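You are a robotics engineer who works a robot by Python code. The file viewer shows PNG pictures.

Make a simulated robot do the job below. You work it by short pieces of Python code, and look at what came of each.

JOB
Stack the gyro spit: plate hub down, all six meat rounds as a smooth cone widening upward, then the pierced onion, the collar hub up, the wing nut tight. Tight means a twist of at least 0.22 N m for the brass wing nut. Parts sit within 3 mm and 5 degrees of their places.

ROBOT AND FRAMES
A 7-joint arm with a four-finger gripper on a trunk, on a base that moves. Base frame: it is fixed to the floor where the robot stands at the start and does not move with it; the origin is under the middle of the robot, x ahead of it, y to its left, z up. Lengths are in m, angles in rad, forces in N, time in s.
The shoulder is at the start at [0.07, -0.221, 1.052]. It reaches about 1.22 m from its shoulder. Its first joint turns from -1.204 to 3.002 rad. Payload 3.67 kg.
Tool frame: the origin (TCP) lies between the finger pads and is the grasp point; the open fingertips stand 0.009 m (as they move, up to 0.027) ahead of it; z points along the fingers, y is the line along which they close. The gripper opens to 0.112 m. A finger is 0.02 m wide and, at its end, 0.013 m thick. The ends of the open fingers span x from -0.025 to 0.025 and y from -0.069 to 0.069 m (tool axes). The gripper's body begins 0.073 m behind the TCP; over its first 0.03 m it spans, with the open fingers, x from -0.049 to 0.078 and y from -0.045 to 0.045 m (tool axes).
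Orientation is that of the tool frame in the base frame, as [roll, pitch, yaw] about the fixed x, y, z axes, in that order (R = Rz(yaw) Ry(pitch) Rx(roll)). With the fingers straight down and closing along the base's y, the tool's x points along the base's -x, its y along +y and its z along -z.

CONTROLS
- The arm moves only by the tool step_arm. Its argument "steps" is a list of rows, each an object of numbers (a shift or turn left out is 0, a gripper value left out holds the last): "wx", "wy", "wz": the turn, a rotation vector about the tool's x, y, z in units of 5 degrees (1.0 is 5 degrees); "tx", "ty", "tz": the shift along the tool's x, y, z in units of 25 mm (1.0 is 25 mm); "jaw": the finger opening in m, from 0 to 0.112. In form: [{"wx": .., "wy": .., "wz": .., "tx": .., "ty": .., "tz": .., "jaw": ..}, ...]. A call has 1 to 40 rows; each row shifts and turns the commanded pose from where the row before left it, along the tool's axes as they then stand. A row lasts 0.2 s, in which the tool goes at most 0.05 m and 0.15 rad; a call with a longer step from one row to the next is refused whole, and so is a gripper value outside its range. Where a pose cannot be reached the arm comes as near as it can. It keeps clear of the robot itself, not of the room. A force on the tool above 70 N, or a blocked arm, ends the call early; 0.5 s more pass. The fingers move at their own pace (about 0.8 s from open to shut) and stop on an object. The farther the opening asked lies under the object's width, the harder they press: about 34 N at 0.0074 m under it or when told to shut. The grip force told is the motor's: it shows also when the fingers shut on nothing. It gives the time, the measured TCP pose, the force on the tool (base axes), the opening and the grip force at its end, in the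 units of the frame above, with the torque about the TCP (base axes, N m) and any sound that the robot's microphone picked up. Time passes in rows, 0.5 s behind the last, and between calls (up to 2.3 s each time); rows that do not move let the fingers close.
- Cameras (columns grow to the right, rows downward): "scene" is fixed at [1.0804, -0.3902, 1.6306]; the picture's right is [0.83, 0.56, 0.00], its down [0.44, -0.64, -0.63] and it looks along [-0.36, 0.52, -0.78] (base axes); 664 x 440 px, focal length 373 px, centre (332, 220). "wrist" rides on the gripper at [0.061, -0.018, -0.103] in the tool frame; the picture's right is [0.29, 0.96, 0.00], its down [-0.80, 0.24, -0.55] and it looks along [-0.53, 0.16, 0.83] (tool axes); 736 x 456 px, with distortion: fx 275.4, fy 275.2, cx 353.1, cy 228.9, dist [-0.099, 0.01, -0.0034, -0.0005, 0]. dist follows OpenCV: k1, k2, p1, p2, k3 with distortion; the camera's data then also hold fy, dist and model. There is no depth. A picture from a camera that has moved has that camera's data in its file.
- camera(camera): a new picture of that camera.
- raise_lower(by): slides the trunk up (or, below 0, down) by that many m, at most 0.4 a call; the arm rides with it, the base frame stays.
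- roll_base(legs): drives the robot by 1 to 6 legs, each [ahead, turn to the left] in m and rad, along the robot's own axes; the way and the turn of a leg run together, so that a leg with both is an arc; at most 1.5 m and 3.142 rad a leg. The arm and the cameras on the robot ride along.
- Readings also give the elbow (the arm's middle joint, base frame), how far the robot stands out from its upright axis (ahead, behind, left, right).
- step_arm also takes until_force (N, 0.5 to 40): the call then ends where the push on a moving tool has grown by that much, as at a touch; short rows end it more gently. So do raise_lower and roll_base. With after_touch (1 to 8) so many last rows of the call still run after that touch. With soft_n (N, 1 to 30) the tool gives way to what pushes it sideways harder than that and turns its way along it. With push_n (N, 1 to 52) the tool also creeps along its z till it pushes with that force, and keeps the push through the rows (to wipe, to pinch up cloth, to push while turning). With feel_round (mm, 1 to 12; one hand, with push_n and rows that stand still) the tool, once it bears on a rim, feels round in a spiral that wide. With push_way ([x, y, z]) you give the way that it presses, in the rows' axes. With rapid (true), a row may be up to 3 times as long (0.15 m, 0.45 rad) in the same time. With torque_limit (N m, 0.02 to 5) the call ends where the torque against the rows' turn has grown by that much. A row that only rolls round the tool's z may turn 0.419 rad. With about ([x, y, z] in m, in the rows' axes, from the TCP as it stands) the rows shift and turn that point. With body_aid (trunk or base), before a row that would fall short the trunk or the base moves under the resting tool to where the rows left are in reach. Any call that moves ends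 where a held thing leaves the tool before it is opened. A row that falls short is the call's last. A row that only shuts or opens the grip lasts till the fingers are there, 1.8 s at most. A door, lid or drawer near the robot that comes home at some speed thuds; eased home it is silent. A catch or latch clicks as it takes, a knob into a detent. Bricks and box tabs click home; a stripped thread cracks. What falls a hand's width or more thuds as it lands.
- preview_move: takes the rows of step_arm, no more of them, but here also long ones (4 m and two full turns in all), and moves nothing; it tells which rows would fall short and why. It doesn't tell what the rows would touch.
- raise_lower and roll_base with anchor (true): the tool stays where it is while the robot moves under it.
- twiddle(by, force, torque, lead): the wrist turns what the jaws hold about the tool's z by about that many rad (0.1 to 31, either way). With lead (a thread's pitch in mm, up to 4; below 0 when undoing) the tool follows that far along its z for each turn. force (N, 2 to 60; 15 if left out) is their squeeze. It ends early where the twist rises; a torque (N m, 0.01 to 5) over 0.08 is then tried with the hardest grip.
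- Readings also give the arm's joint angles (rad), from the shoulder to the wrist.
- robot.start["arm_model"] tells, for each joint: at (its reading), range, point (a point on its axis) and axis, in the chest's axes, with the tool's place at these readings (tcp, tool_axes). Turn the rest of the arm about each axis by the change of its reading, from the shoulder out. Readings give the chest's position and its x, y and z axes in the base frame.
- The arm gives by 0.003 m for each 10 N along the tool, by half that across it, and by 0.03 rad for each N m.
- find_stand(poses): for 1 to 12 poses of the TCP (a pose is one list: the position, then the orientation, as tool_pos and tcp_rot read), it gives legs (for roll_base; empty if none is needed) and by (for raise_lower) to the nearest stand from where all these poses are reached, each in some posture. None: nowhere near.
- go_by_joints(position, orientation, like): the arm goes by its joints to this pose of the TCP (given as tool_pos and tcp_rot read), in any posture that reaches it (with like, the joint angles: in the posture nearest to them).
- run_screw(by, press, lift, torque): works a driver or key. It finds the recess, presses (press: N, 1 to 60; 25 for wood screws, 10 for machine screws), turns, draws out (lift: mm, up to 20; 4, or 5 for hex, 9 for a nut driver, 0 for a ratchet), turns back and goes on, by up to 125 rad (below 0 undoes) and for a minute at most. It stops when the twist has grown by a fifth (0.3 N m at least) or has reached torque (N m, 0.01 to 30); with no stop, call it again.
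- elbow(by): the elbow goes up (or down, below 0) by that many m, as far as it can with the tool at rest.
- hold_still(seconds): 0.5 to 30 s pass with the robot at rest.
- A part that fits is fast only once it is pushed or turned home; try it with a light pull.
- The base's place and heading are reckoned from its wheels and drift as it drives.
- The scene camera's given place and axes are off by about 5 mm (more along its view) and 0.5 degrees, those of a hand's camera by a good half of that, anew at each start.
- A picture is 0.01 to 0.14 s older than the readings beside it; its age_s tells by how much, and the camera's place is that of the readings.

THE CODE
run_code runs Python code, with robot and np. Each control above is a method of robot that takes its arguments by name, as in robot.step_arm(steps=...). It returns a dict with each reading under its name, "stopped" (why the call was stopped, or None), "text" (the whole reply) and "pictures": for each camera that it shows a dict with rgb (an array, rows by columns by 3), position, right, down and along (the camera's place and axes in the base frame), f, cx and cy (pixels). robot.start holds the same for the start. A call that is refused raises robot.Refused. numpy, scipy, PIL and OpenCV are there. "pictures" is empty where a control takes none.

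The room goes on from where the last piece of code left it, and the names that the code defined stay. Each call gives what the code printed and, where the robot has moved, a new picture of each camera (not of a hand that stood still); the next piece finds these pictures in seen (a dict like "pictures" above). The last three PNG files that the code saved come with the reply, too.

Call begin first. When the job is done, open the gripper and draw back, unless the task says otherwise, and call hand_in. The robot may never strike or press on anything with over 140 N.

Request:
begin()

```text
The code runs in /workdir/runs/start0.
time_s: 0.0
tool_pos: [0.2186, 0.3821, 1.0756]
tcp_rot: [3.14, 0.0, 3.14]
force: [-0.1, 0.1, -0.7]
torque: [-0.02, -0.02, -0.01]
width: 0.1121
grasp_force: 0.0
joint angles: [2.056, -0.339, 1.864, 1.831, 2.04, 1.562, -0.906]
elbow: [0.4881, -0.0157, 1.2817]
trunk travel left (down, up): [-0.5, 0.34]
robot x, y, heading: [0.003, -0.0007, 0.0]
stands out: [0.586, 0.28, 0.461, 0.307]
chest position: [0.0004, 0.001, 1.0525]
chest axes: [[1.0, 0.0, -0.0001], [0.0, 1.0, 0.0], [0.0001, 0.0, 1.0]]
at 0 s; pictures: scene, wrist
```

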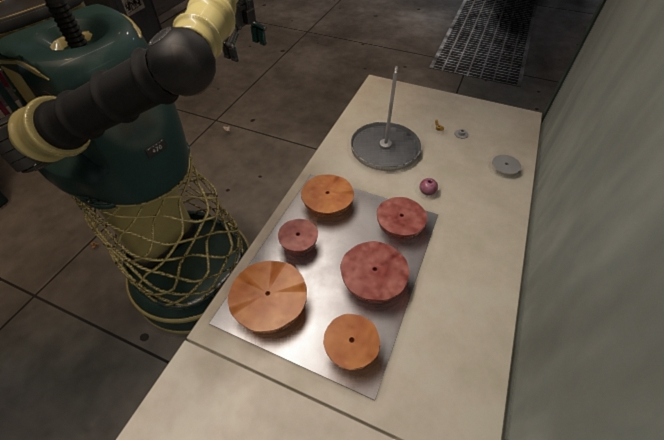

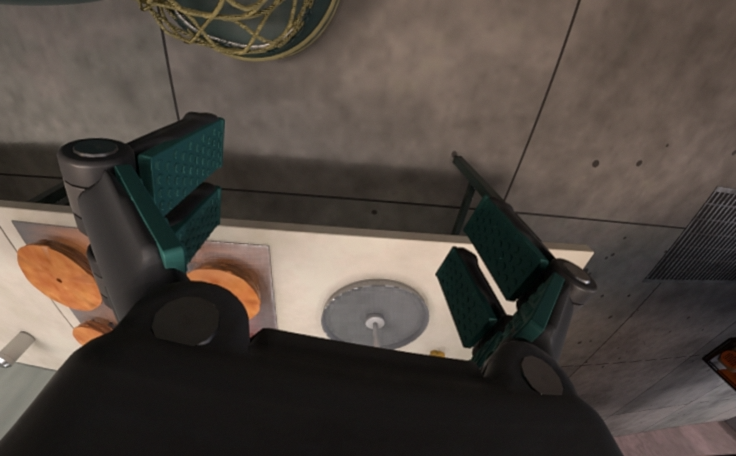

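```python
import numpy as np, cv2
from PIL import Image
print(robot.start.keys())
for k,v in robot.start.items():
    if k not in('pictures',): print(k, v)
for c,p in robot.start['pictures'].items():
    print(c,{k:v for k,v in p.items() if k!='rgb'})
im=robot.start['pictures']['scene']['rgb']
Image.fromarray(im[40:240,320:560]).resize((1200,1000),Image.LANCZOS).save('a.png')
Image.fromarray(im[160:410,190:460]).resize((1080,1000),Image.LANCZOS).save('b.png')
```

```text
dict_keys(['stopped', 'text', 'time_s', 'tool_pos', 'tcp_rot', 'force', 'torque', 'width', 'grasp_force', 'joint angles', 'elbow', 'trunk travel left (down, up)', 'robot x, y, heading', 'stands out', 'chest position', 'chest axes', 'pictures', 'arm_model'])
stopped None
text time_s: 0.0
tool_pos: [0.2186, 0.3821, 1.0756]
tcp_rot: [3.14, 0.0, 3.14]
force: [-0.1, 0.1, -0.7]
torque: [-0.02, -0.02, -0.01]
width: 0.1121
grasp_force: 0.0
joint angles: [2.056, -0.339, 1.864, 1.831, 2.04, 1.562, -0.906]
elbow: [0.4881, -0.0157, 1.2817]
trunk travel left (down, up): [-0.5, 0.34]
robot x, y, heading: [0.003, -0.0007, 0.0]
stands out: [0.586, 0.28, 0.461, 0.307]
chest position: [0.0004, 0.001, 1.0525]
chest axes: [[1.0, 0.0, -0.0001], [0.0, 1.0, 0.0], [0.0001, 0.0, 1.0]]
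time_s 0.0
tool_pos [0.2186, 0.3821, 1.0756]
tcp_rot [3.14, 0.0, 3.14]
force [-0.1, 0.1, -0.7]
torque [-0.02, -0.02, -0.01]
width 0.1121
grasp_force 0.0
joint angles [2.056, -0.339, 1.864, 1.831, 2.04, 1.562, -0.906]
elbow [0.4881, -0.0157, 1.2817]
trunk travel left (down, up) [-0.5, 0.34]
robot x, y, heading [0.003, -0.0007, 0.0]
stands out [0.586, 0.28, 0.461, 0.307]
chest position [0.0004, 0.001, 1.0525]
chest axes [[1.0, 0.0, -0.0001], [0.0, 1.0, 0.0], [0.0001, 0.0, 1.0]]
arm_model {'at': [2.05652, -0.33859, 1.86471, 1.83033, 2.04029, 1.56137, -0.90513], 'range': [[-1.15192, 2.96706], [-0.40143, 2.56563], [-2.56563, 2.56563], [0.03491, 2.51327], [-2.86234, 2.86234], [-2.00713, 2.00713], [-3.00197, 3.00197]], 'point': [[0.0699, -0.1362, 0.0001], [0.0699, -0.2215, 0.0001], [0.2, -0.1697, 0.0688], [0.4884, -0.0158, 0.233], [0.4192, 0.1254, 0.2482], [0.218, 0.3823, 0.2453], [0.218, 0.3824, 0.1903]], 'axis': [[0.0, -1.0, 0.0], [0.4669, 0.0, -0.8843], [0.8341, 0.3322, 0.4404], [-0.3618, -0.2732, 0.8913], [-0.6165, 0.7873, -0.0089], [-0.7873, -0.6165, -0.001], [0.0005, 0.001, -1.0]], 'slides': [False, False, False, False, False, False, False], 'tcp': [0.2181, 0.3826, 0.0238], 'tool_axes': [[-1.0, 0.0013, -0.0005], [0.0013, 1.0, 0.001], [0.0005, 0.001, -1.0]]}
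scene {'position': array([ 1.0804, -0.3902,  1.6306]), 'right': array([0.8256, 0.5643, 0.    ]), 'down': array([ 0.4378, -0.6405, -0.6309]), 'along': array([-0.356 ,  0.5209, -0.7758]), 'f': 372.8, 'cx': 332.0, 'cy': 220.0, 'age_s': 0.027}
wrist {'position': array([0.1576, 0.3642, 1.178 ]), 'right': array([-2.861e-01,  9.582e-01,  7.000e-04]), 'down': array([0.7973, 0.2376, 0.5548]), 'along': array([ 0.5315,  0.1593, -0.832 ]), 'f': 275.4, 'cx': 353.1, 'cy': 228.9, 'fy': 275.2, 'dist': array([-0.099 ,  0.01  , -0.0034, -0.0005,  0.    ]), 'model': 'radial', 'age_s': 0.048}
at 0 s; pictures: a.png, b.png
```

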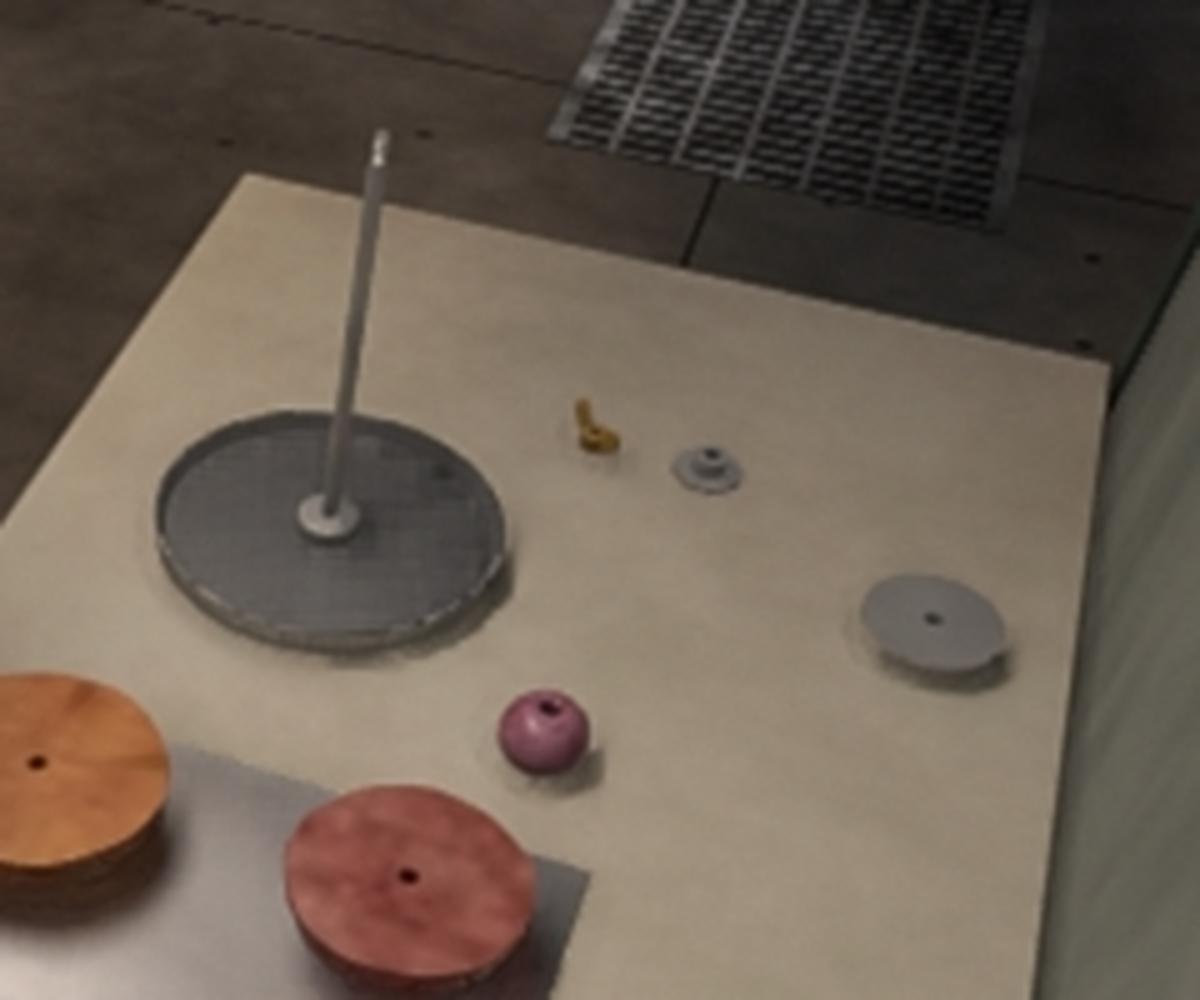

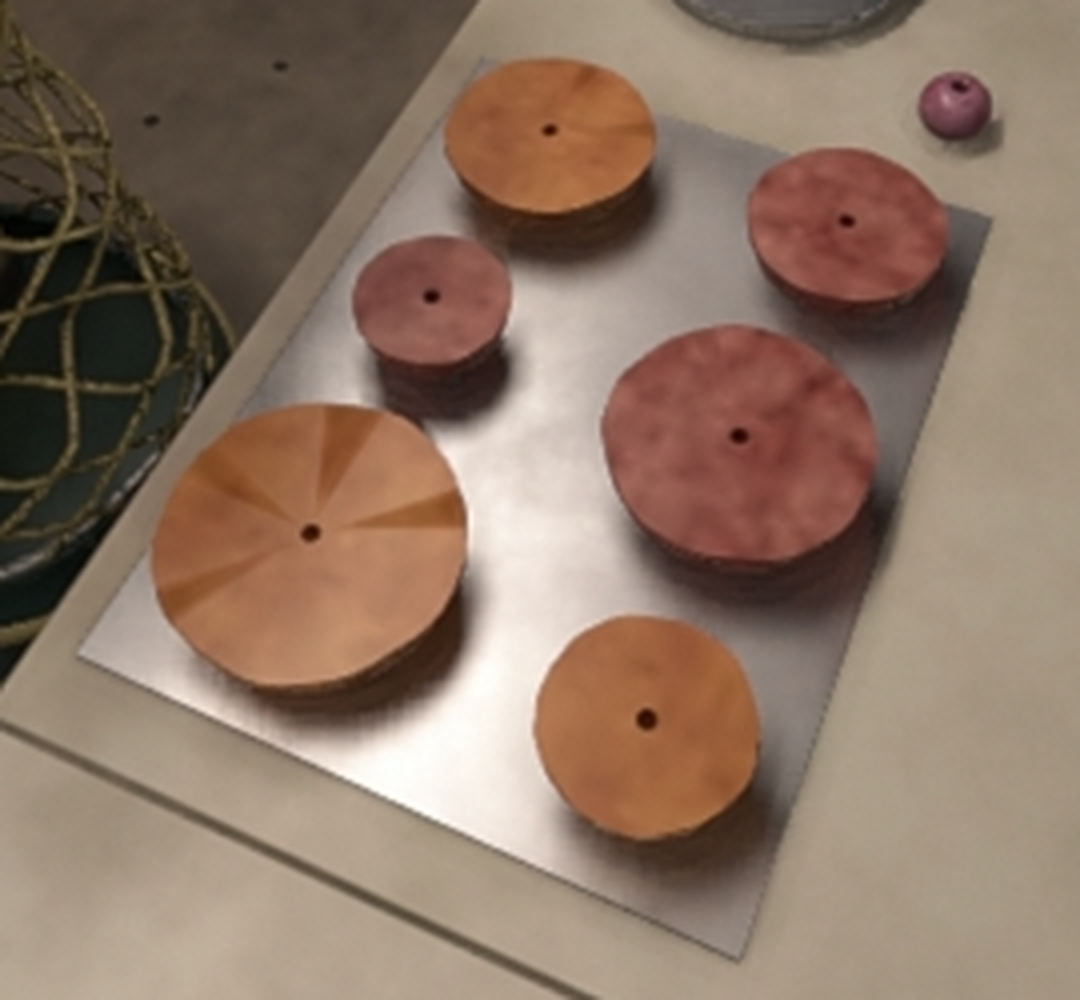

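```python
from scipy.spatial.transform import Rotation as Rot
from scipy.optimize import least_squares
def Kof(p):
    return np.array([[p['f'],0,p['cx']],[0,p.get('fy',p['f']),p['cy']],[0,0,1.]]), np.array(p.get('dist',np.zeros(5)),float)
def camR(p):
    M=np.array([p['right'],p['down'],p['along']],float).T
    u,s,vt=np.linalg.svd(M); return u@vt
def ray(p,uv):
    K,d=Kof(p)
    x=cv2.undistortPointsIter(np.array(uv,float).reshape(-1,1,2),K,d,None,None,(3,50,1e-9)).reshape(-1,2)
    v=np.c_[x,np.ones(len(x))]@camR(p).T
    v/=np.linalg.norm(v,axis=1)[:,None]
    return v[0] if np.ndim(uv)==1 else v
def proj(p,X):
    K,d=Kof(p)
    Xc=(np.atleast_2d(X)-np.array(p['position']))@camR(p)
    uv,_=cv2.projectPoints(Xc.reshape(-1,1,3),np.zeros(3),np.zeros(3),K,d)
    uv=uv.reshape(-1,2)
    return uv[0] if np.ndim(X)==1 else uv
def onz(p,uv,z):
    v=ray(p,uv); o=np.array(p['position'])
    if v.ndim==1: return o+v*(z-o[2])/v[2]
    return o+v*((z-o[2])/v[:,2])[:,None]
def tri(obs):
    A=np.zeros((3,3));b=np.zeros(3)
    for p,uv in obs:
        v=ray(p,uv);M=np.eye(3)-np.outer(v,v);A+=M;b+=M@np.array(p['position'])
    X=np.linalg.solve(A,b)
    return X,[np.round(proj(p,X)-np.array(uv),1) for p,uv in obs]
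def crop(p,box,s,name):
    im=p['rgb'] if isinstance(p,dict) else p
    x0,y0,x1,y1=box
    Image.fromarray(im[y0:y1,x0:x1]).resize(((x1-x0)*s,(y1-y0)*s),Image.BICUBIC).save(name)
np.set_printoptions(precision=4,suppress=True,linewidth=150)
S0=robot.start['pictures']['scene'];W0=robot.start['pictures']['wrist']
print(tri([(S0,(385.6,143.6)),(W0,(375,322))]))
print(tri([(S0,(267.6,293.2)),(W0,(59,280))]))
print(tri([(S0,(369,75)),(W0,(593,249))]))
crop(W0,(0,200,480,400),3,'a.png')
```

```text
(array([0.6501, 0.5678, 0.7791]), [array([-1. ,  1.2]), array([1.4, 1.9])])
(array([ 0.702 , -0.1243,  0.8141]), [array([-2.4,  0.5]), array([2.5, 1.6])])
(array([0.3409, 0.9798, 0.7429]), [array([-0.6,  1.5]), array([2.6, 2. ])])
at 0 s; pictures: a.png
```

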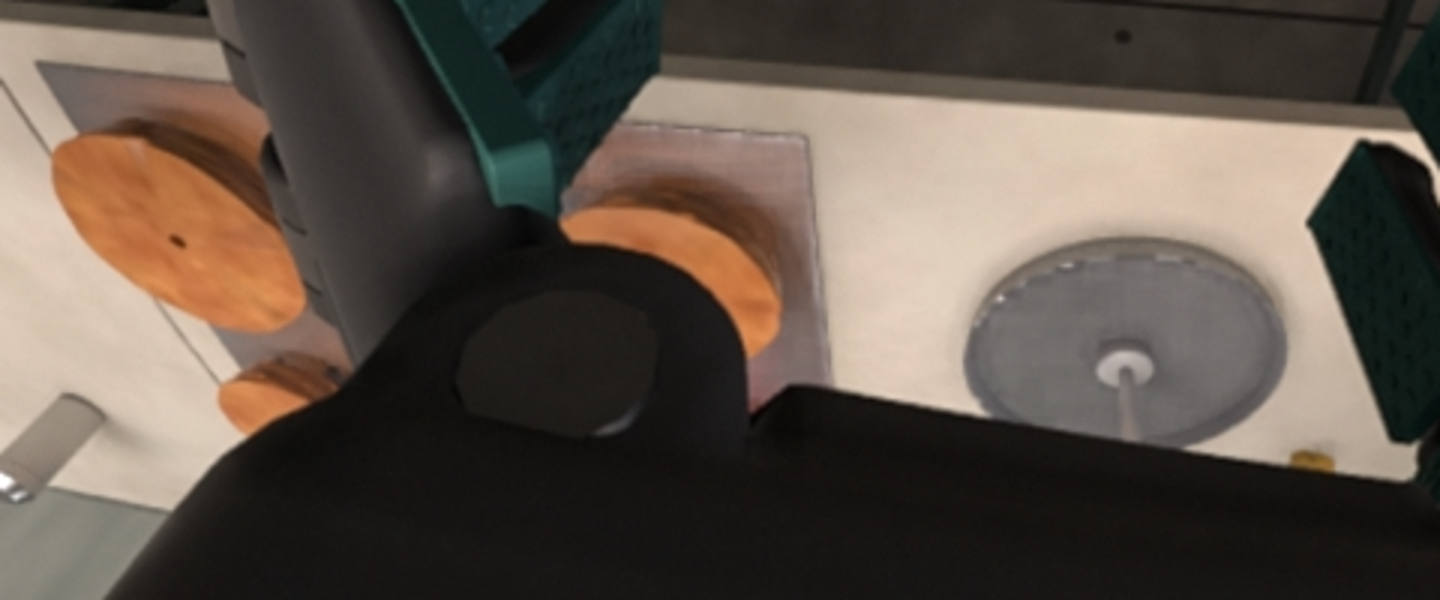

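```python
pts={'A':(327.3,192.4),'B':(401.5,215),'C':(297.8,234),'D':(374.6,268.8),'E':(267.6,293.2),'F':(351.6,339.8)}
edges={'A':[(301,193),(354,193)],'B':[(377,214),(427,218)],'C':[(278,235),(318,233)],'D':[(340.5,266),(409.5,272)],'E':[(228,298),(307,291)],'F':[(323.5,340),(380,343)]}
for k in pts:
    c=onz(S0,pts[k],0.80); e=onz(S0,np.array(edges[k]),0.80)
    print(k,c,np.linalg.norm(e[0]-e[1]))
for k,uv,z in [('onion',(429,186.5),0.775),('plate',(506.6,163.8),0.77),('collar',(461.7,133.5),0.755),('nut',(439.5,127.5),0.755),('tabcorner1',(369,75),.75),('tabcorner2',(542,113),.75),('te',(188,340),.75),('tray1',(210,324),.75),('tray2',(375,400),.75),('tray3',(438,214),.75),('tray4',(311,175),.75),('wall',(505,440),.75)]:
    print(k,onz(S0,uv,z))
for z in np.arange(0.95,1.15,0.02): print(z,proj(S0,np.array([0.65,0.568,z])))
```

```text
A [0.6261 0.2491 0.8   ] 0.1617277766658982
B [0.8553 0.2968 0.8   ] 0.1438610101788355
C [0.649  0.0722 0.8   ] 0.11128320825237753
D [0.8827 0.0951 0.8   ] 0.17862531828727568
E [ 0.6994 -0.1154  0.8   ] 0.1940166297935924
F [ 0.9345 -0.0976  0.8   ] 0.12821644651117792
onion [0.8656 0.4727 0.775 ]
plate [1.0357 0.7245 0.77  ]
collar [0.8434 0.8142 0.755 ]
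nut [0.76   0.8011 0.755 ]
tabcorner1 [0.3427 0.9811 0.75  ]
tabcorner2 [1.0558 1.1239 0.75  ]
te [ 0.6001 -0.3032  0.75  ]
tray1 [ 0.6141 -0.2444  0.75  ]
tray2 [ 1.0401 -0.1647  0.75  ]
tray3 [0.9328 0.4053 0.75  ]
tray4 [0.5073 0.3227 0.75  ]
wall [ 1.2993 -0.0798  0.75  ]
0.95 [390.5403 102.2736]
0.97 [391.3202  96.667 ]
0.99 [392.1211  90.909 ]
1.01 [392.944   84.9934]
1.03 [393.7897  78.9136]
1.05 [394.6592  72.6627]
1.07 [395.5535  66.2335]
1.09 [396.4737  59.6181]
1.11 [397.421   52.8083]
1.1300000000000001 [398.3965  45.7954]
at 0 s; pictures: none, as the robot has not moved
```

```python
last=robot.start
def Rm(r): return Rot.from_euler('xyz',r['tcp_rot']).as_matrix()
def Pm(r): return np.array(r['tool_pos'],float)
def rows_between(p0,R0,p1,R1,step=0.03,astep=0.1,jaw=None,n=None):
    rv=Rot.from_matrix(R0.T@R1).as_rotvec()
    if n is None: n=int(max(1,np.ceil(np.linalg.norm(p1-p0)/step),np.ceil(np.linalg.norm(rv)/astep)))
    rows=[];R=R0.copy()
    for i in range(n):
        t=R.T@((p1-p0)/n)/0.025; w=rv/n/np.radians(5)
        d=dict(tx=float(t[0]),ty=float(t[1]),tz=float(t[2]),wx=float(w[0]),wy=float(w[1]),wz=float(w[2]))
        if jaw is not None: d['jaw']=float(jaw)
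        rows.append(d); R=R@Rot.from_rotvec(rv/n).as_matrix()
    return rows
def Rdown(yaw,tilt=0.0):
    # fingers down, tool -x along heading yaw; tilt>0 leans the fingers toward the heading
    return Rot.from_euler('z',yaw).as_matrix()@Rot.from_euler('y',-tilt).as_matrix()@np.diag([-1.,1,-1])
def eul(R): return Rot.from_matrix(R).as_euler('xyz')
def show(r,full=False):
    print('t',r['time_s'],'pos',r['tool_pos'],'rot',r['tcp_rot'],'F',r['force'],'T',r['torque'],'w',r['width'],r['grasp_force'],'stop',r['stopped'])
    known=('time_s','tool_pos','tcp_rot','force','torque','width','grasp_force','joint angles','elbow','trunk travel','robot x','stands out','chest')
    for l in r['text'].split('\n'):
        if full or not l.startswith(known): print('   ',l)
print(Rdown(0,0.5))
rows=rows_between(Pm(last),Rm(last),np.array([0.45,0.15,1.0]),Rdown(0.2,0.5))
print(robot.preview_move(steps=rows)['text'])
```

```text
[[-0.8776  0.      0.4794]
 [ 0.      1.      0.    ]
 [-0.4794  0.     -0.8776]]
every row is in reach
at 0 s; pictures: scene, wrist
```

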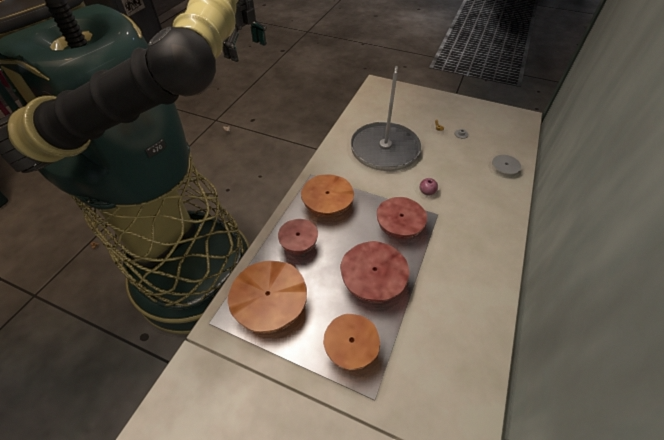

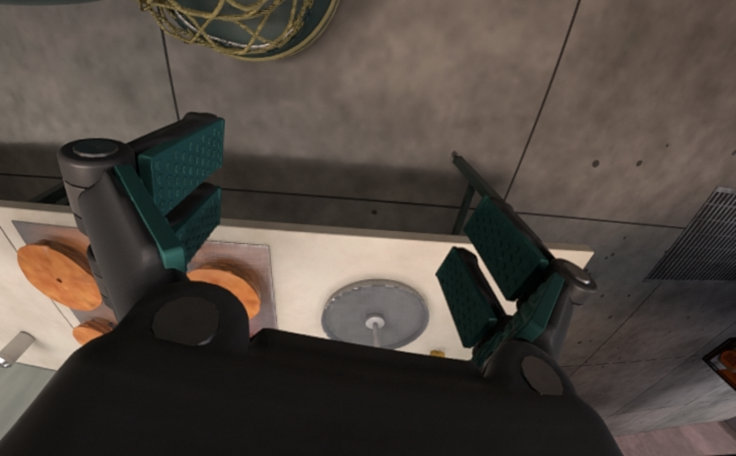

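```python
views=[]
def act(r,pr=True):
    global last
    last=r
    if 'wrist' in r.get('pictures',{}):
        w=r['pictures']['wrist']; w['tp']=Pm(r); w['tR']=Rm(r); views.append(w)
    if pr: show(r)
    return r
def move(p,R=None,jaw=None,step=0.03,astep=0.1,pr=True,hold=0,**kw):
    p=np.array(p,float)
    if R is None: R=Rm(last)
    rows=rows_between(Pm(last),Rm(last),p,R,step,astep,jaw)+[{} for _ in range(hold)]
    rows=[r if r else {'tx':0.0} for r in rows]
    while rows:
        r=robot.step_arm(steps=rows[:40],**kw); rows=rows[40:]
        act(r,pr and (not rows or r['stopped']))
        if r['stopped']: break
    if pr: print('   err mm',np.round((Pm(r)-p)*1000,1),'deg',np.round(np.degrees(Rot.from_matrix(Rm(r)@R.T).as_rotvec()),2))
    return r
r=move([0.45,0.15,1.0],Rdown(0.2,0.3)); print(r['text'])
```

```text
t 2.9 pos [0.4507, 0.1515, 0.9999] rot [3.139, 0.298, -2.941] F [0.0, -0.3, 0.4] T [-0.01, -0.01, 0.0] w 0.1121 0.0 stop None
    joints allow a turn about the tool's z of: [4.363, -1.571]
   err mm [ 0.7  1.5 -0.1] deg [0.12 0.14 0.08]
time_s: 2.9
tool_pos: [0.4507, 0.1515, 0.9999]
tcp_rot: [3.139, 0.298, -2.941]
force: [0.0, -0.3, 0.4]
torque: [-0.01, -0.01, 0.0]
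width: 0.1121
grasp_force: 0.0
joint angles: [1.916, 0.248, 1.672, 2.234, 1.658, 1.573, -1.339]
elbow: [0.5497, -0.3129, 1.2314]
joints allow a turn about the tool's z of: [4.363, -1.571]
trunk travel left (down, up): [-0.5, 0.34]
robot x, y, heading: [0.003, -0.0007, 0.0]
stands out: [0.644, 0.28, 0.3, 0.396]
chest position: [0.0002, 0.001, 1.0523]
chest axes: [[1.0, 0.0002, 0.0001], [-0.0002, 1.0, 0.0], [-0.0001, 0.0, 1.0]]
at 3 s; pictures: scene, wrist
```

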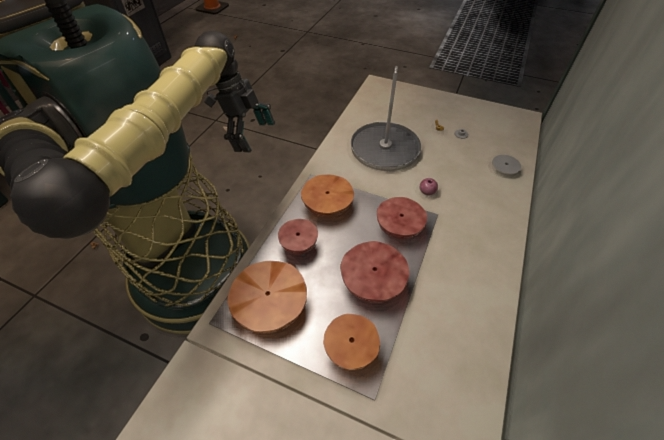

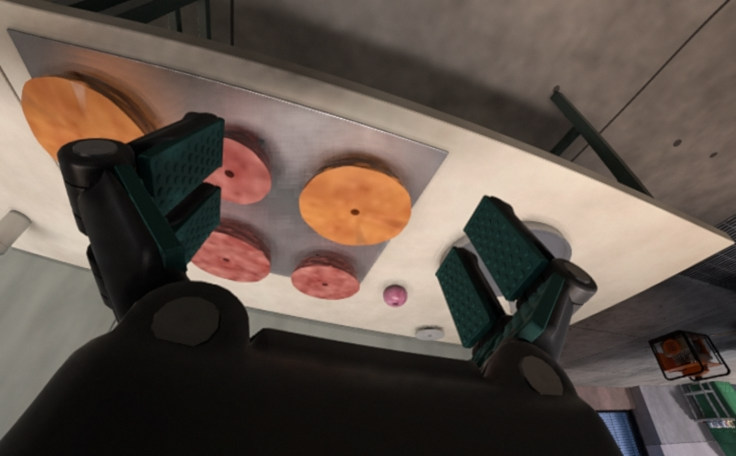

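```python
p=np.array([0.45,0.15,0.80]);R=Rdown(0.0,0.5)
print(robot.preview_move(steps=rows_between(Pm(last),Rm(last),p,R))['text'])
```

```text
every row is in reach
at 3 s; pictures: scene, wrist
```

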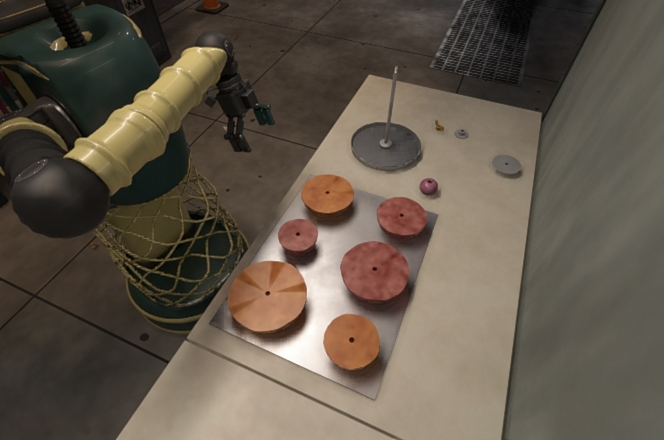

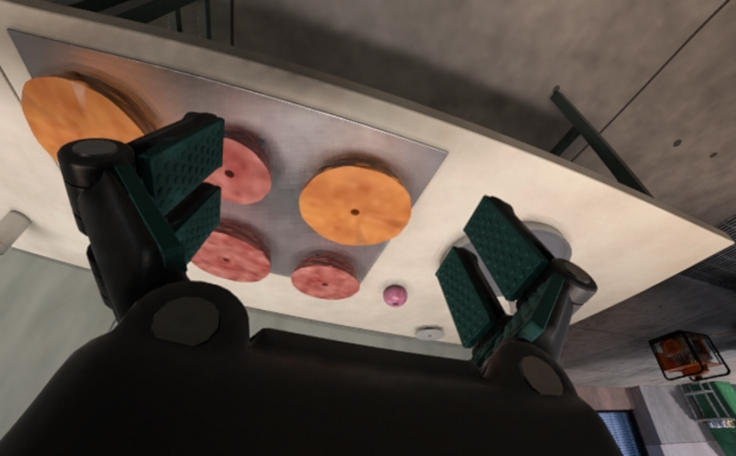

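```python
r=move([0.46,0.15,0.81],Rdown(0.0,0.65)); print(r['elbow'])
def up(p,box,s,name):
    im=p['rgb']; x0,y0,x1,y1=box
    Image.fromarray(im[y0:y1,x0:x1][::-1,::-1]).resize(((x1-x0)*s,(y1-y0)*s),Image.BICUBIC).save(name)
up(views[-1],(0,0,736,340),2,'a.png')
```

```text
t 4.8 pos [0.4589, 0.1491, 0.8101] rot [3.141, 0.656, -3.139] F [0.2, 0.4, -1.0] T [-0.02, -0.01, 0.0] w 0.1121 0.0 stop None
    joints allow a turn about the tool's z of: [4.014, -2.443]
   err mm [-1.1 -0.9  0.1] deg [ 0.03 -0.34  0.17]
[0.5799, -0.2194, 1.1587]
Traceback (most recent call last):
  File "code7", line 6, in <module>
    up(views[-1],(0,0,736,340),2,'a.png')
       ~~~~~^^^^
IndexError: list index out of range
at 5 s; pictures: scene, wrist
```

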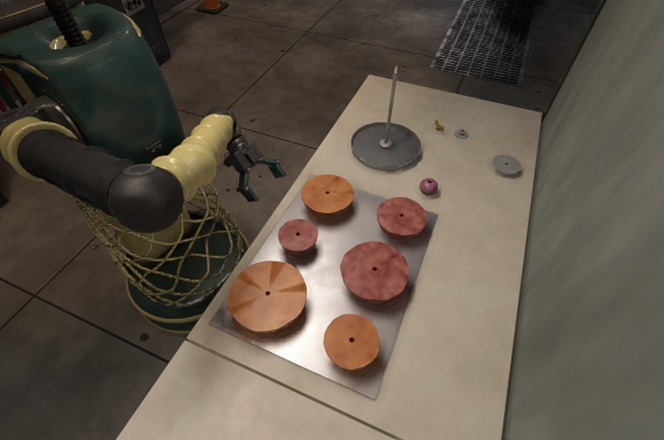

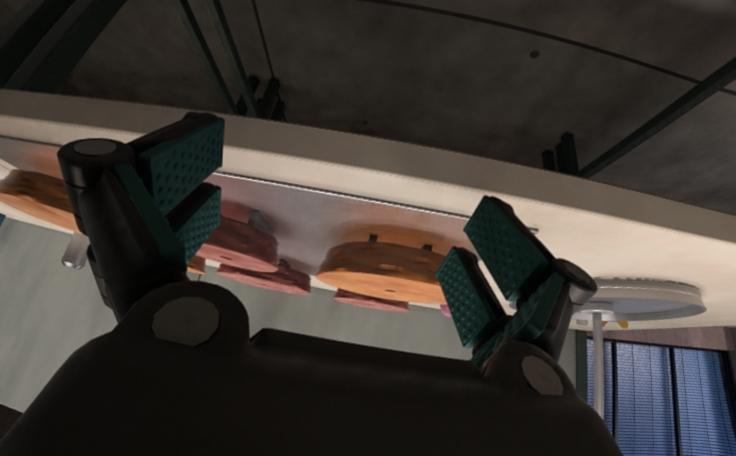

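```python
def snap(cam='wrist'):
    r=robot.camera(camera=cam); w=r['pictures'][cam]
    if cam=='wrist':
        w['tp']=Pm(r) if 'tool_pos' in r else Pm(last); w['tR']=Rm(r) if 'tcp_rot' in r else Rm(last); views.append(w)
    return w
r=robot.camera(camera='wrist'); print(r.keys(), r['text'])
w=snap(); print({k:v for k,v in w.items() if k!='rgb'})
def up(p,box,s,name,g=1.0):
    im=p['rgb']; x0,y0,x1,y1=box
    a=(255*(im[y0:y1,x0:x1][::-1,::-1]/255.)**g).astype(np.uint8)
    Image.fromarray(a).resize(((x1-x0)*s,(y1-y0)*s),Image.BICUBIC).save(name)
up(w,(180,170,480,340),5,'a.png',0.7)
```

```text
dict_keys(['stopped', 'text', 'taken', 'pictures']) taken
{'position': array([0.347 , 0.1305, 0.8548]), 'right': array([-0.2303,  0.9571, -0.1757]), 'down': array([0.2927, 0.2403, 0.9255]), 'along': array([ 0.9281,  0.1617, -0.3354]), 'f': 275.4, 'cx': 353.1, 'cy': 228.9, 'fy': 275.2, 'dist': array([-0.099 ,  0.01  , -0.0034, -0.0005,  0.    ]), 'model': 'radial', 'age_s': 0.046, 'tp': array([0.4589, 0.1491, 0.8101]), 'tR': array([[-0.7924, -0.003 ,  0.6099],
       [-0.0021,  1.    ,  0.0022],
       [-0.61  ,  0.0005, -0.7924]])}
at 5 s; pictures: a.png
```

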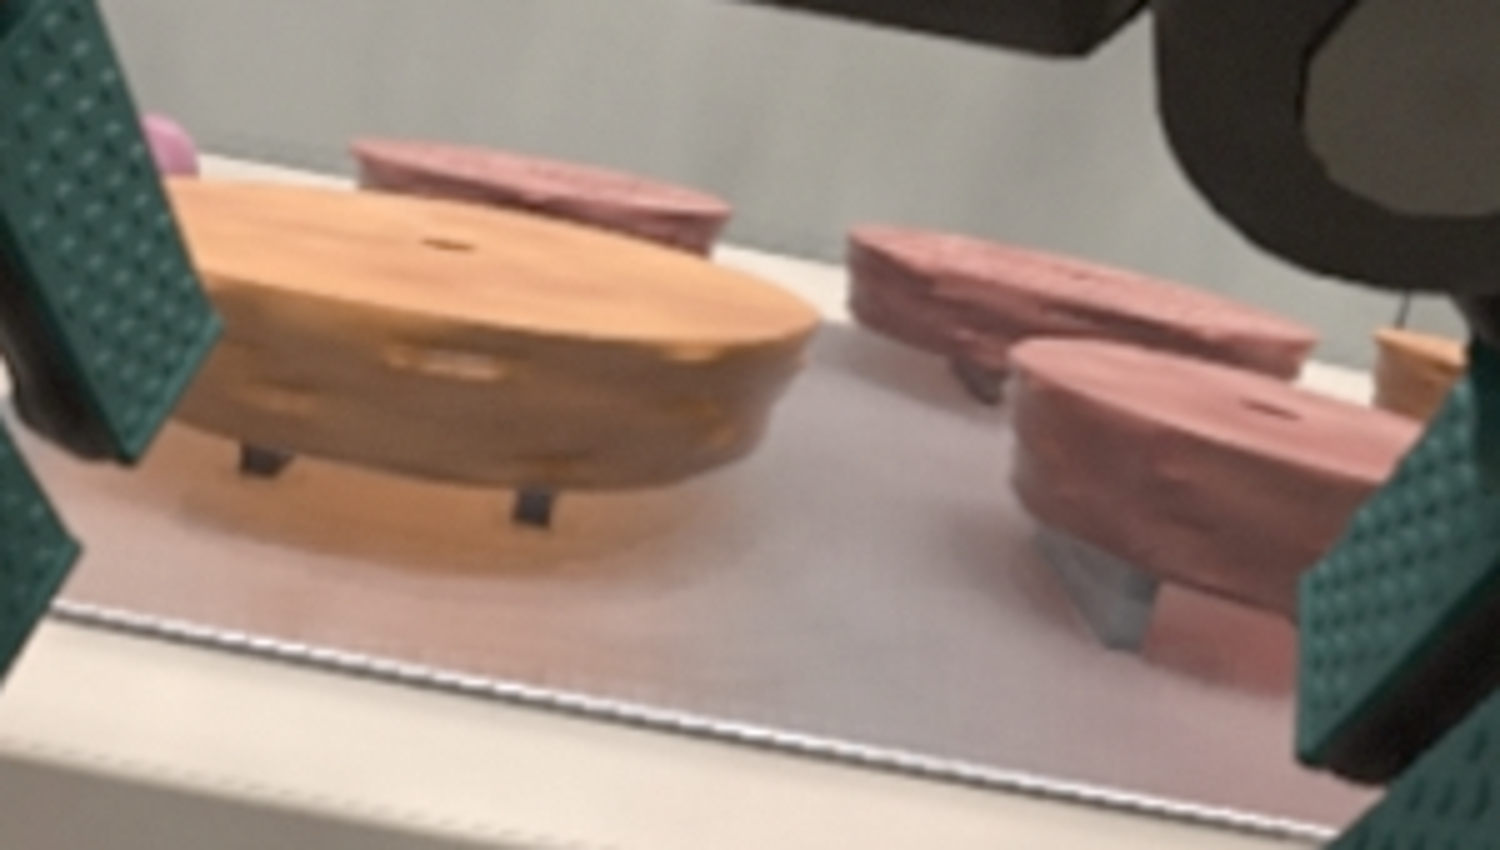

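```python
r=move([0.46,0.22,0.77],Rdown(0.05,0.65)); w=snap(); up(w,(200,150,500,340),4,'a.png',0.7)
r=move([0.485,0.03,0.77],Rdown(0.05,0.65)); w=snap(); up(w,(200,150,500,340),4,'b.png',0.7)
print(r['elbow'])
r=move([0.52,-0.14,0.77],Rdown(0.05,0.65)); w=snap(); up(w,(200,150,500,340),4,'c.png',0.7)
print(r['elbow'])
```

```text
t 5.9 pos [0.4624, 0.2179, 0.7709] rot [-3.141, 0.644, -3.098] F [-0.2, -0.8, -0.7] T [0.02, 0.02, -0.02] w 0.1121 0.2 stop None
    joints allow a turn about the tool's z of: [4.189, -2.443]
   err mm [ 2.4 -2.1  0.9] deg [-0.04  0.34 -0.39]
t 7.7 pos [0.4857, 0.0327, 0.7691] rot [3.139, 0.652, -3.086] F [-0.3, -0.1, 0.1] T [0.0, 0.01, -0.04] w 0.1121 0.2 stop None
    joints allow a turn about the tool's z of: [4.363, -2.793]
   err mm [ 0.7  2.7 -0.9] deg [ 0.12 -0.11  0.41]
[0.5631, -0.3538, 1.1568]
t 8.3 pos [0.488, 0.0192, 0.7691] rot [3.14, 0.654, -3.086] F [0.0, 0.7, -0.1] T [-0.04, 0.0, 0.02] w 0.1121 0.1 stop None
    out of reach, approached as far as the arm can: row 1 (row 1: joint 4 at its end (1 is at the shoulder); short by 0.015 m and 0.0 rad)
    joints allow a turn about the tool's z of: [4.538, -2.793]
   err mm [-32.  159.2  -0.9] deg [ 0.08 -0.23  0.38]
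[0.5569, -0.3687, 1.1572]
at 8 s; pictures: scene, wrist, a.png, b.png, c.png
```

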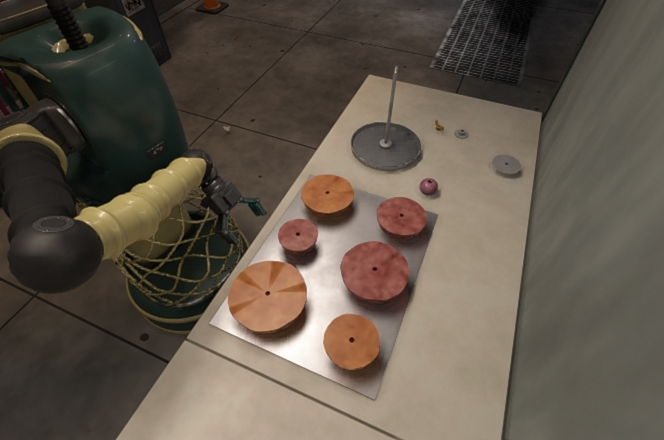

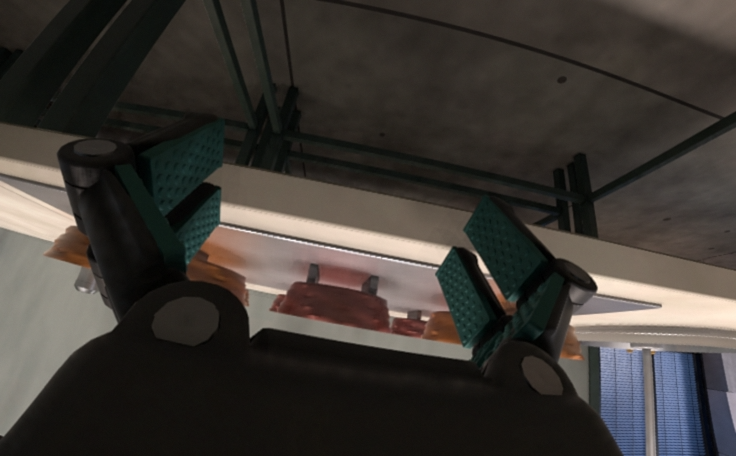

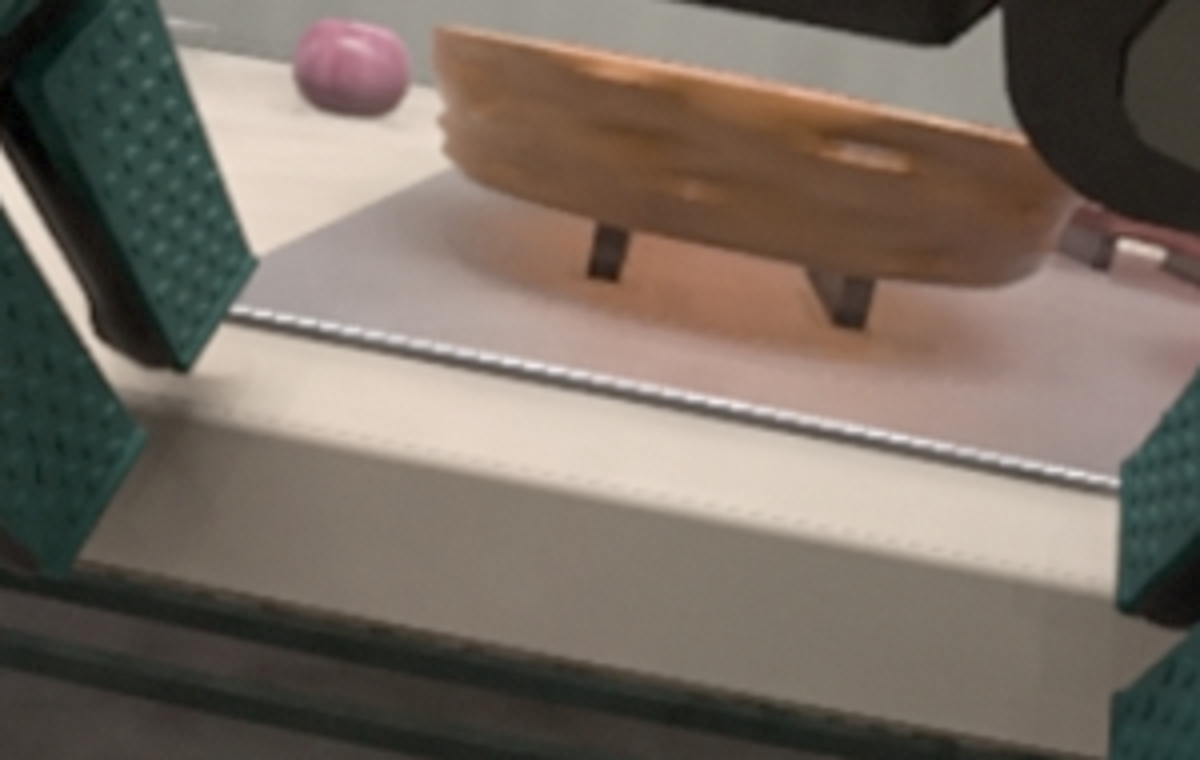

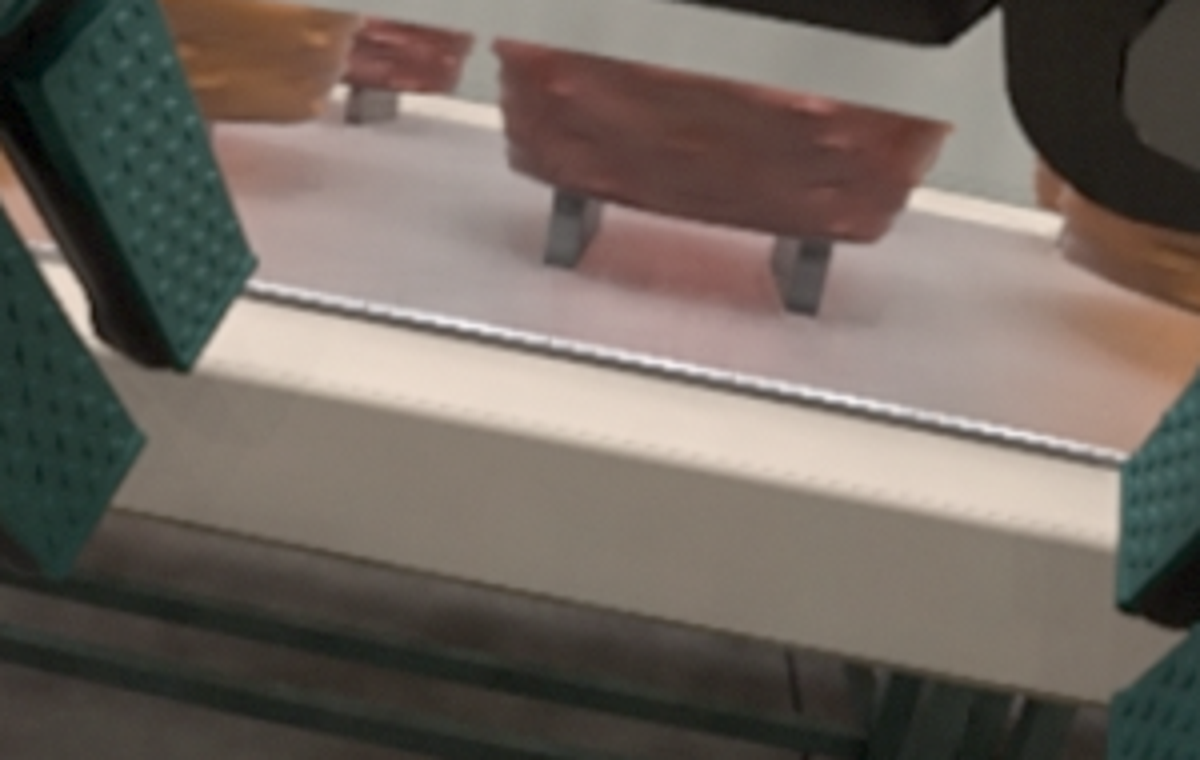

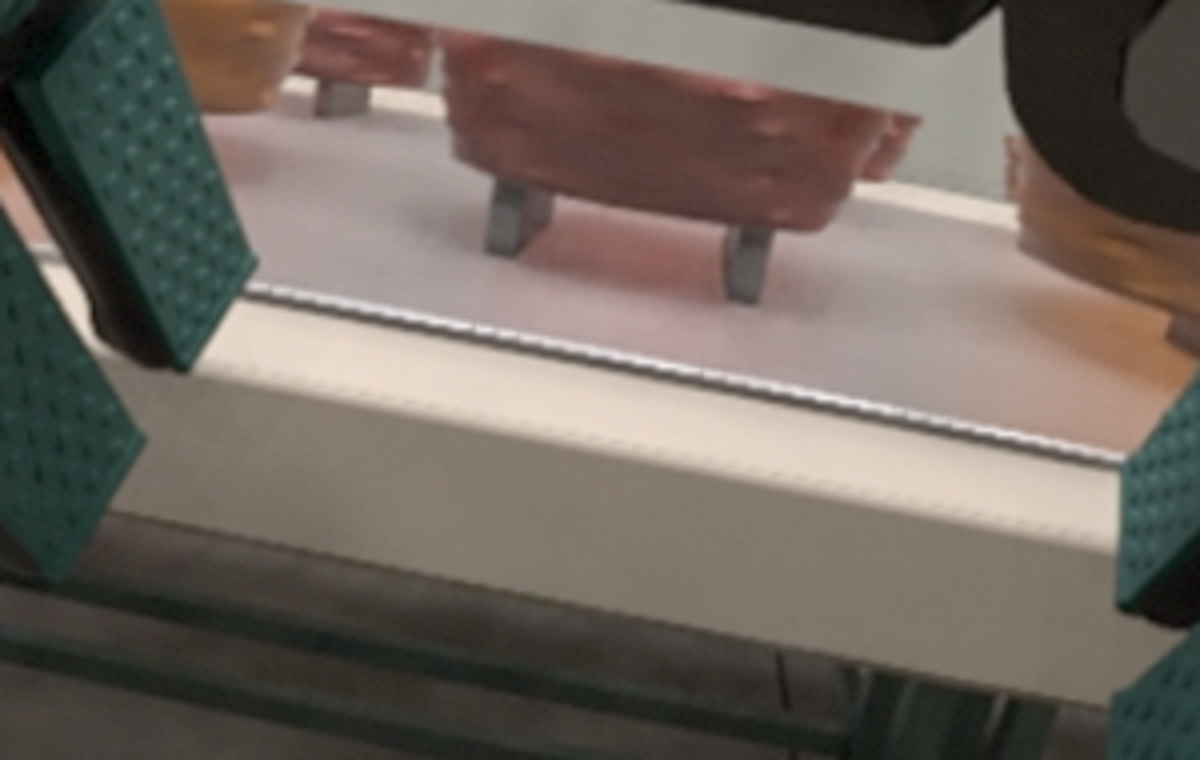

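```python
def uc(X,Y,box=(200,150,500,340),s=4): return (box[2]-X/s-0.5, box[3]-Y/s-0.5)
va,vb,vc=views[-3:]
for nm,v,P in [('A',va,[(588,278),(618,281),(835,325),(864,329)]),('C',vb,[(543,263),(574,268),(786,310),(817,315)])]:
    for q in P: print(nm,onz(v,uc(*q),0.753))
r=move([0.47,0.08,1.0],Rdown(0.05,0.3))
r=move([0.72,0.10,1.02],Rdown(0.2,-0.45)); w=snap(); Image.fromarray(w['rgb']).save('a.png')
r=move([0.85,-0.05,1.02],Rdown(0.2,-0.45)); w=snap(); Image.fromarray(w['rgb']).save('b.png')
r=move([0.80,0.25,1.02],Rdown(0.2,-0.45)); w=snap()
```

```text
A [0.6438 0.267  0.753 ]
A [0.649  0.2596 0.753 ]
A [0.659  0.1989 0.753 ]
A [0.6631 0.1909 0.753 ]
C [0.666 0.098 0.753]
C [0.669  0.0897 0.753 ]
C [0.6799 0.0305 0.753 ]
C [0.6833 0.022  0.753 ]
t 10.3 pos [0.4691, 0.0812, 0.9991] rot [-3.139, 0.295, -3.091] F [0.5, 0.1, -0.2] T [0.02, 0.01, -0.02] w 0.1121 0.1 stop None
    joints allow a turn about the tool's z of: [4.887, -1.745]
   err mm [-0.9  1.2 -0.9] deg [-0.16  0.28 -0.01]
t 12.6 pos [0.7219, 0.0955, 1.021] rot [3.139, -0.454, -2.942] F [-0.5, -0.5, -0.6] T [0.0, -0.01, -0.03] w 0.1121 0.1 stop None
    joints allow a turn about the tool's z of: [5.585, -0.873]
   err mm [ 1.9 -4.5  1. ] deg [ 0.09  0.25 -0.09]
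t 14.4 pos [0.8512, -0.0477, 1.0248] rot [-3.139, -0.448, -2.944] F [0.0, 0.6, 0.9] T [0.03, 0.02, 0.0] w 0.1121 0.1 stop None
    joints allow a turn about the tool's z of: [5.934, -0.349]
   err mm [1.2 2.3 4.8] deg [-0.11 -0.14 -0.07]
t 17.1 pos [0.7989, 0.2507, 1.0165] rot [-3.138, -0.446, -2.946] F [-0.2, -0.7, 0.3] T [0.02, 0.03, -0.02] w 0.1121 0.0 stop None
    joints allow a turn about the tool's z of: [5.585, -0.524]
   err mm [-1.1  0.7 -3.5] deg [-0.14 -0.26 -0.16]
at 17 s; pictures: scene, wrist, a.png, b.png
```

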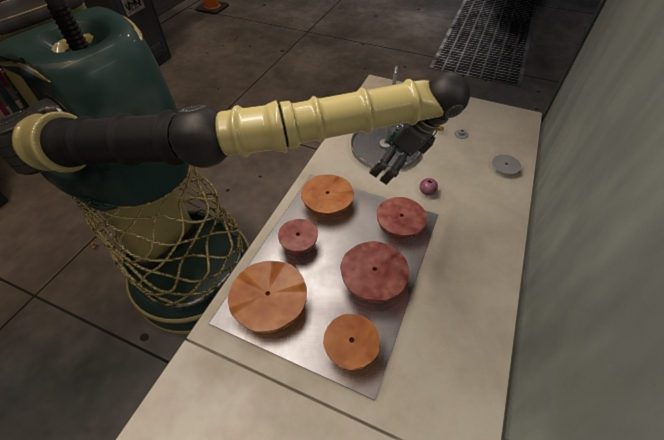

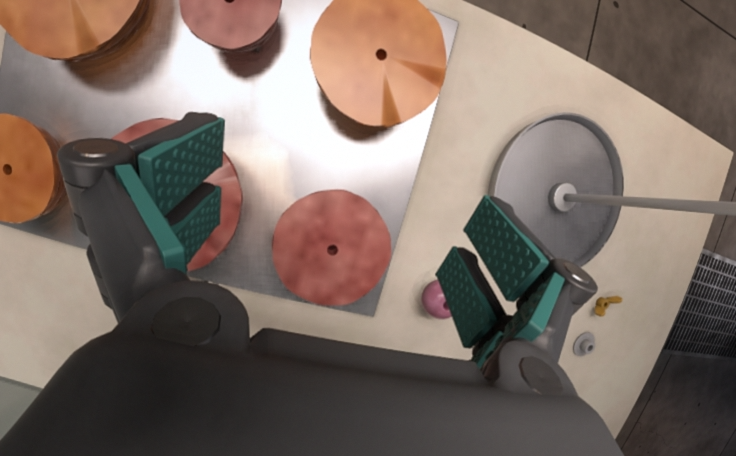

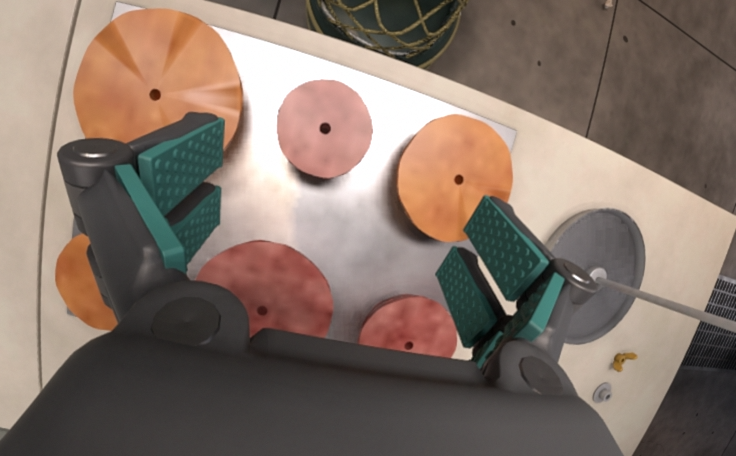

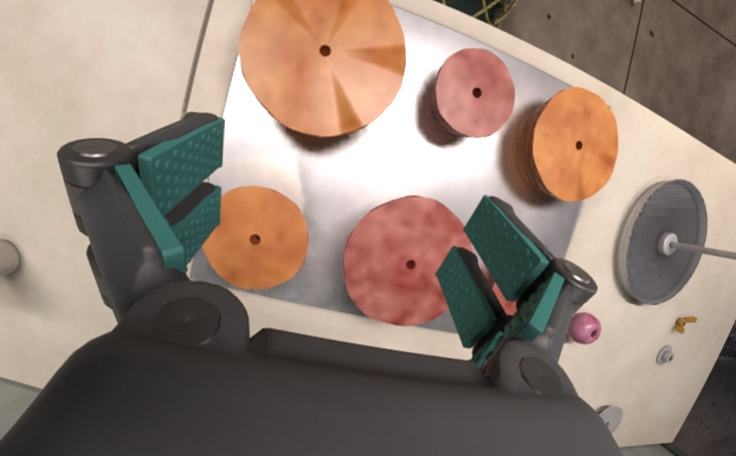

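```python
for i in range(2):
    r=act(robot.step_arm(steps=[{'tx':0.0}]))
r=move([0.80,0.25,1.02],Rdown(0.2,-0.45))
r=move([0.80,0.25,1.02],Rdown(0.2,-0.45))
print(r['text'])
```

```text
t 17.4 pos [0.7986, 0.2517, 1.0161] rot [-3.138, -0.446, -2.946] F [0.4, -0.9, 0.0] T [0.04, -0.02, 0.0] w 0.1121 0.1 stop None
    mean force: [0.49, -0.25, -0.09]
    joints allow a turn about the tool's z of: [5.585, -0.524]
t 17.6 pos [0.7988, 0.2512, 1.0161] rot [-3.14, -0.446, -2.946] F [0.2, -0.1, 0.1] T [0.05, -0.02, -0.04] w 0.1121 0.1 stop None
    mean force: [0.28, 0.16, 0.18]
    joints allow a turn about the tool's z of: [5.585, -0.524]
t 18.2 pos [0.8007, 0.2481, 1.0195] rot [-3.14, -0.446, -2.946] F [0.2, 0.3, 0.2] T [-0.01, -0.02, 0.02] w 0.1121 0.0 stop None
    joints allow a turn about the tool's z of: [5.585, -0.524]
   err mm [ 0.7 -1.9 -0.5] deg [-0.04 -0.24 -0.21]
t 18.7 pos [0.8001, 0.2494, 1.0201] rot [3.137, -0.449, -2.933] F [0.0, 0.5, 0.0] T [0.0, -0.01, 0.0] w 0.1121 0.1 stop None
    joints allow a turn about the tool's z of: [5.585, -0.524]
   err mm [ 0.1 -0.6  0.1] deg [ 0.24 -0.01  0.38]
time_s: 18.7
tool_pos: [0.8001, 0.2494, 1.0201]
tcp_rot: [3.137, -0.449, -2.933]
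force: [0.0, 0.5, 0.0]
torque: [0.0, -0.01, 0.0]
width: 0.1121
grasp_force: 0.1
joint angles: [1.857, -0.239, 1.339, 0.618, 2.26, 1.983, -2.443]
elbow: [0.5472, -0.0626, 1.1792]
joints allow a turn about the tool's z of: [5.585, -0.524]
trunk travel left (down, up): [-0.495, 0.345]
robot x, y, heading: [0.003, -0.0007, 0.0]
stands out: [0.96, 0.28, 0.334, 0.302]
chest position: [0.0016, -0.0002, 1.0451]
chest axes: [[1.0, 0.0, -0.0002], [0.0, 1.0, -0.0001], [0.0002, 0.0001, 1.0]]
at 19 s; pictures: scene, wrist
```

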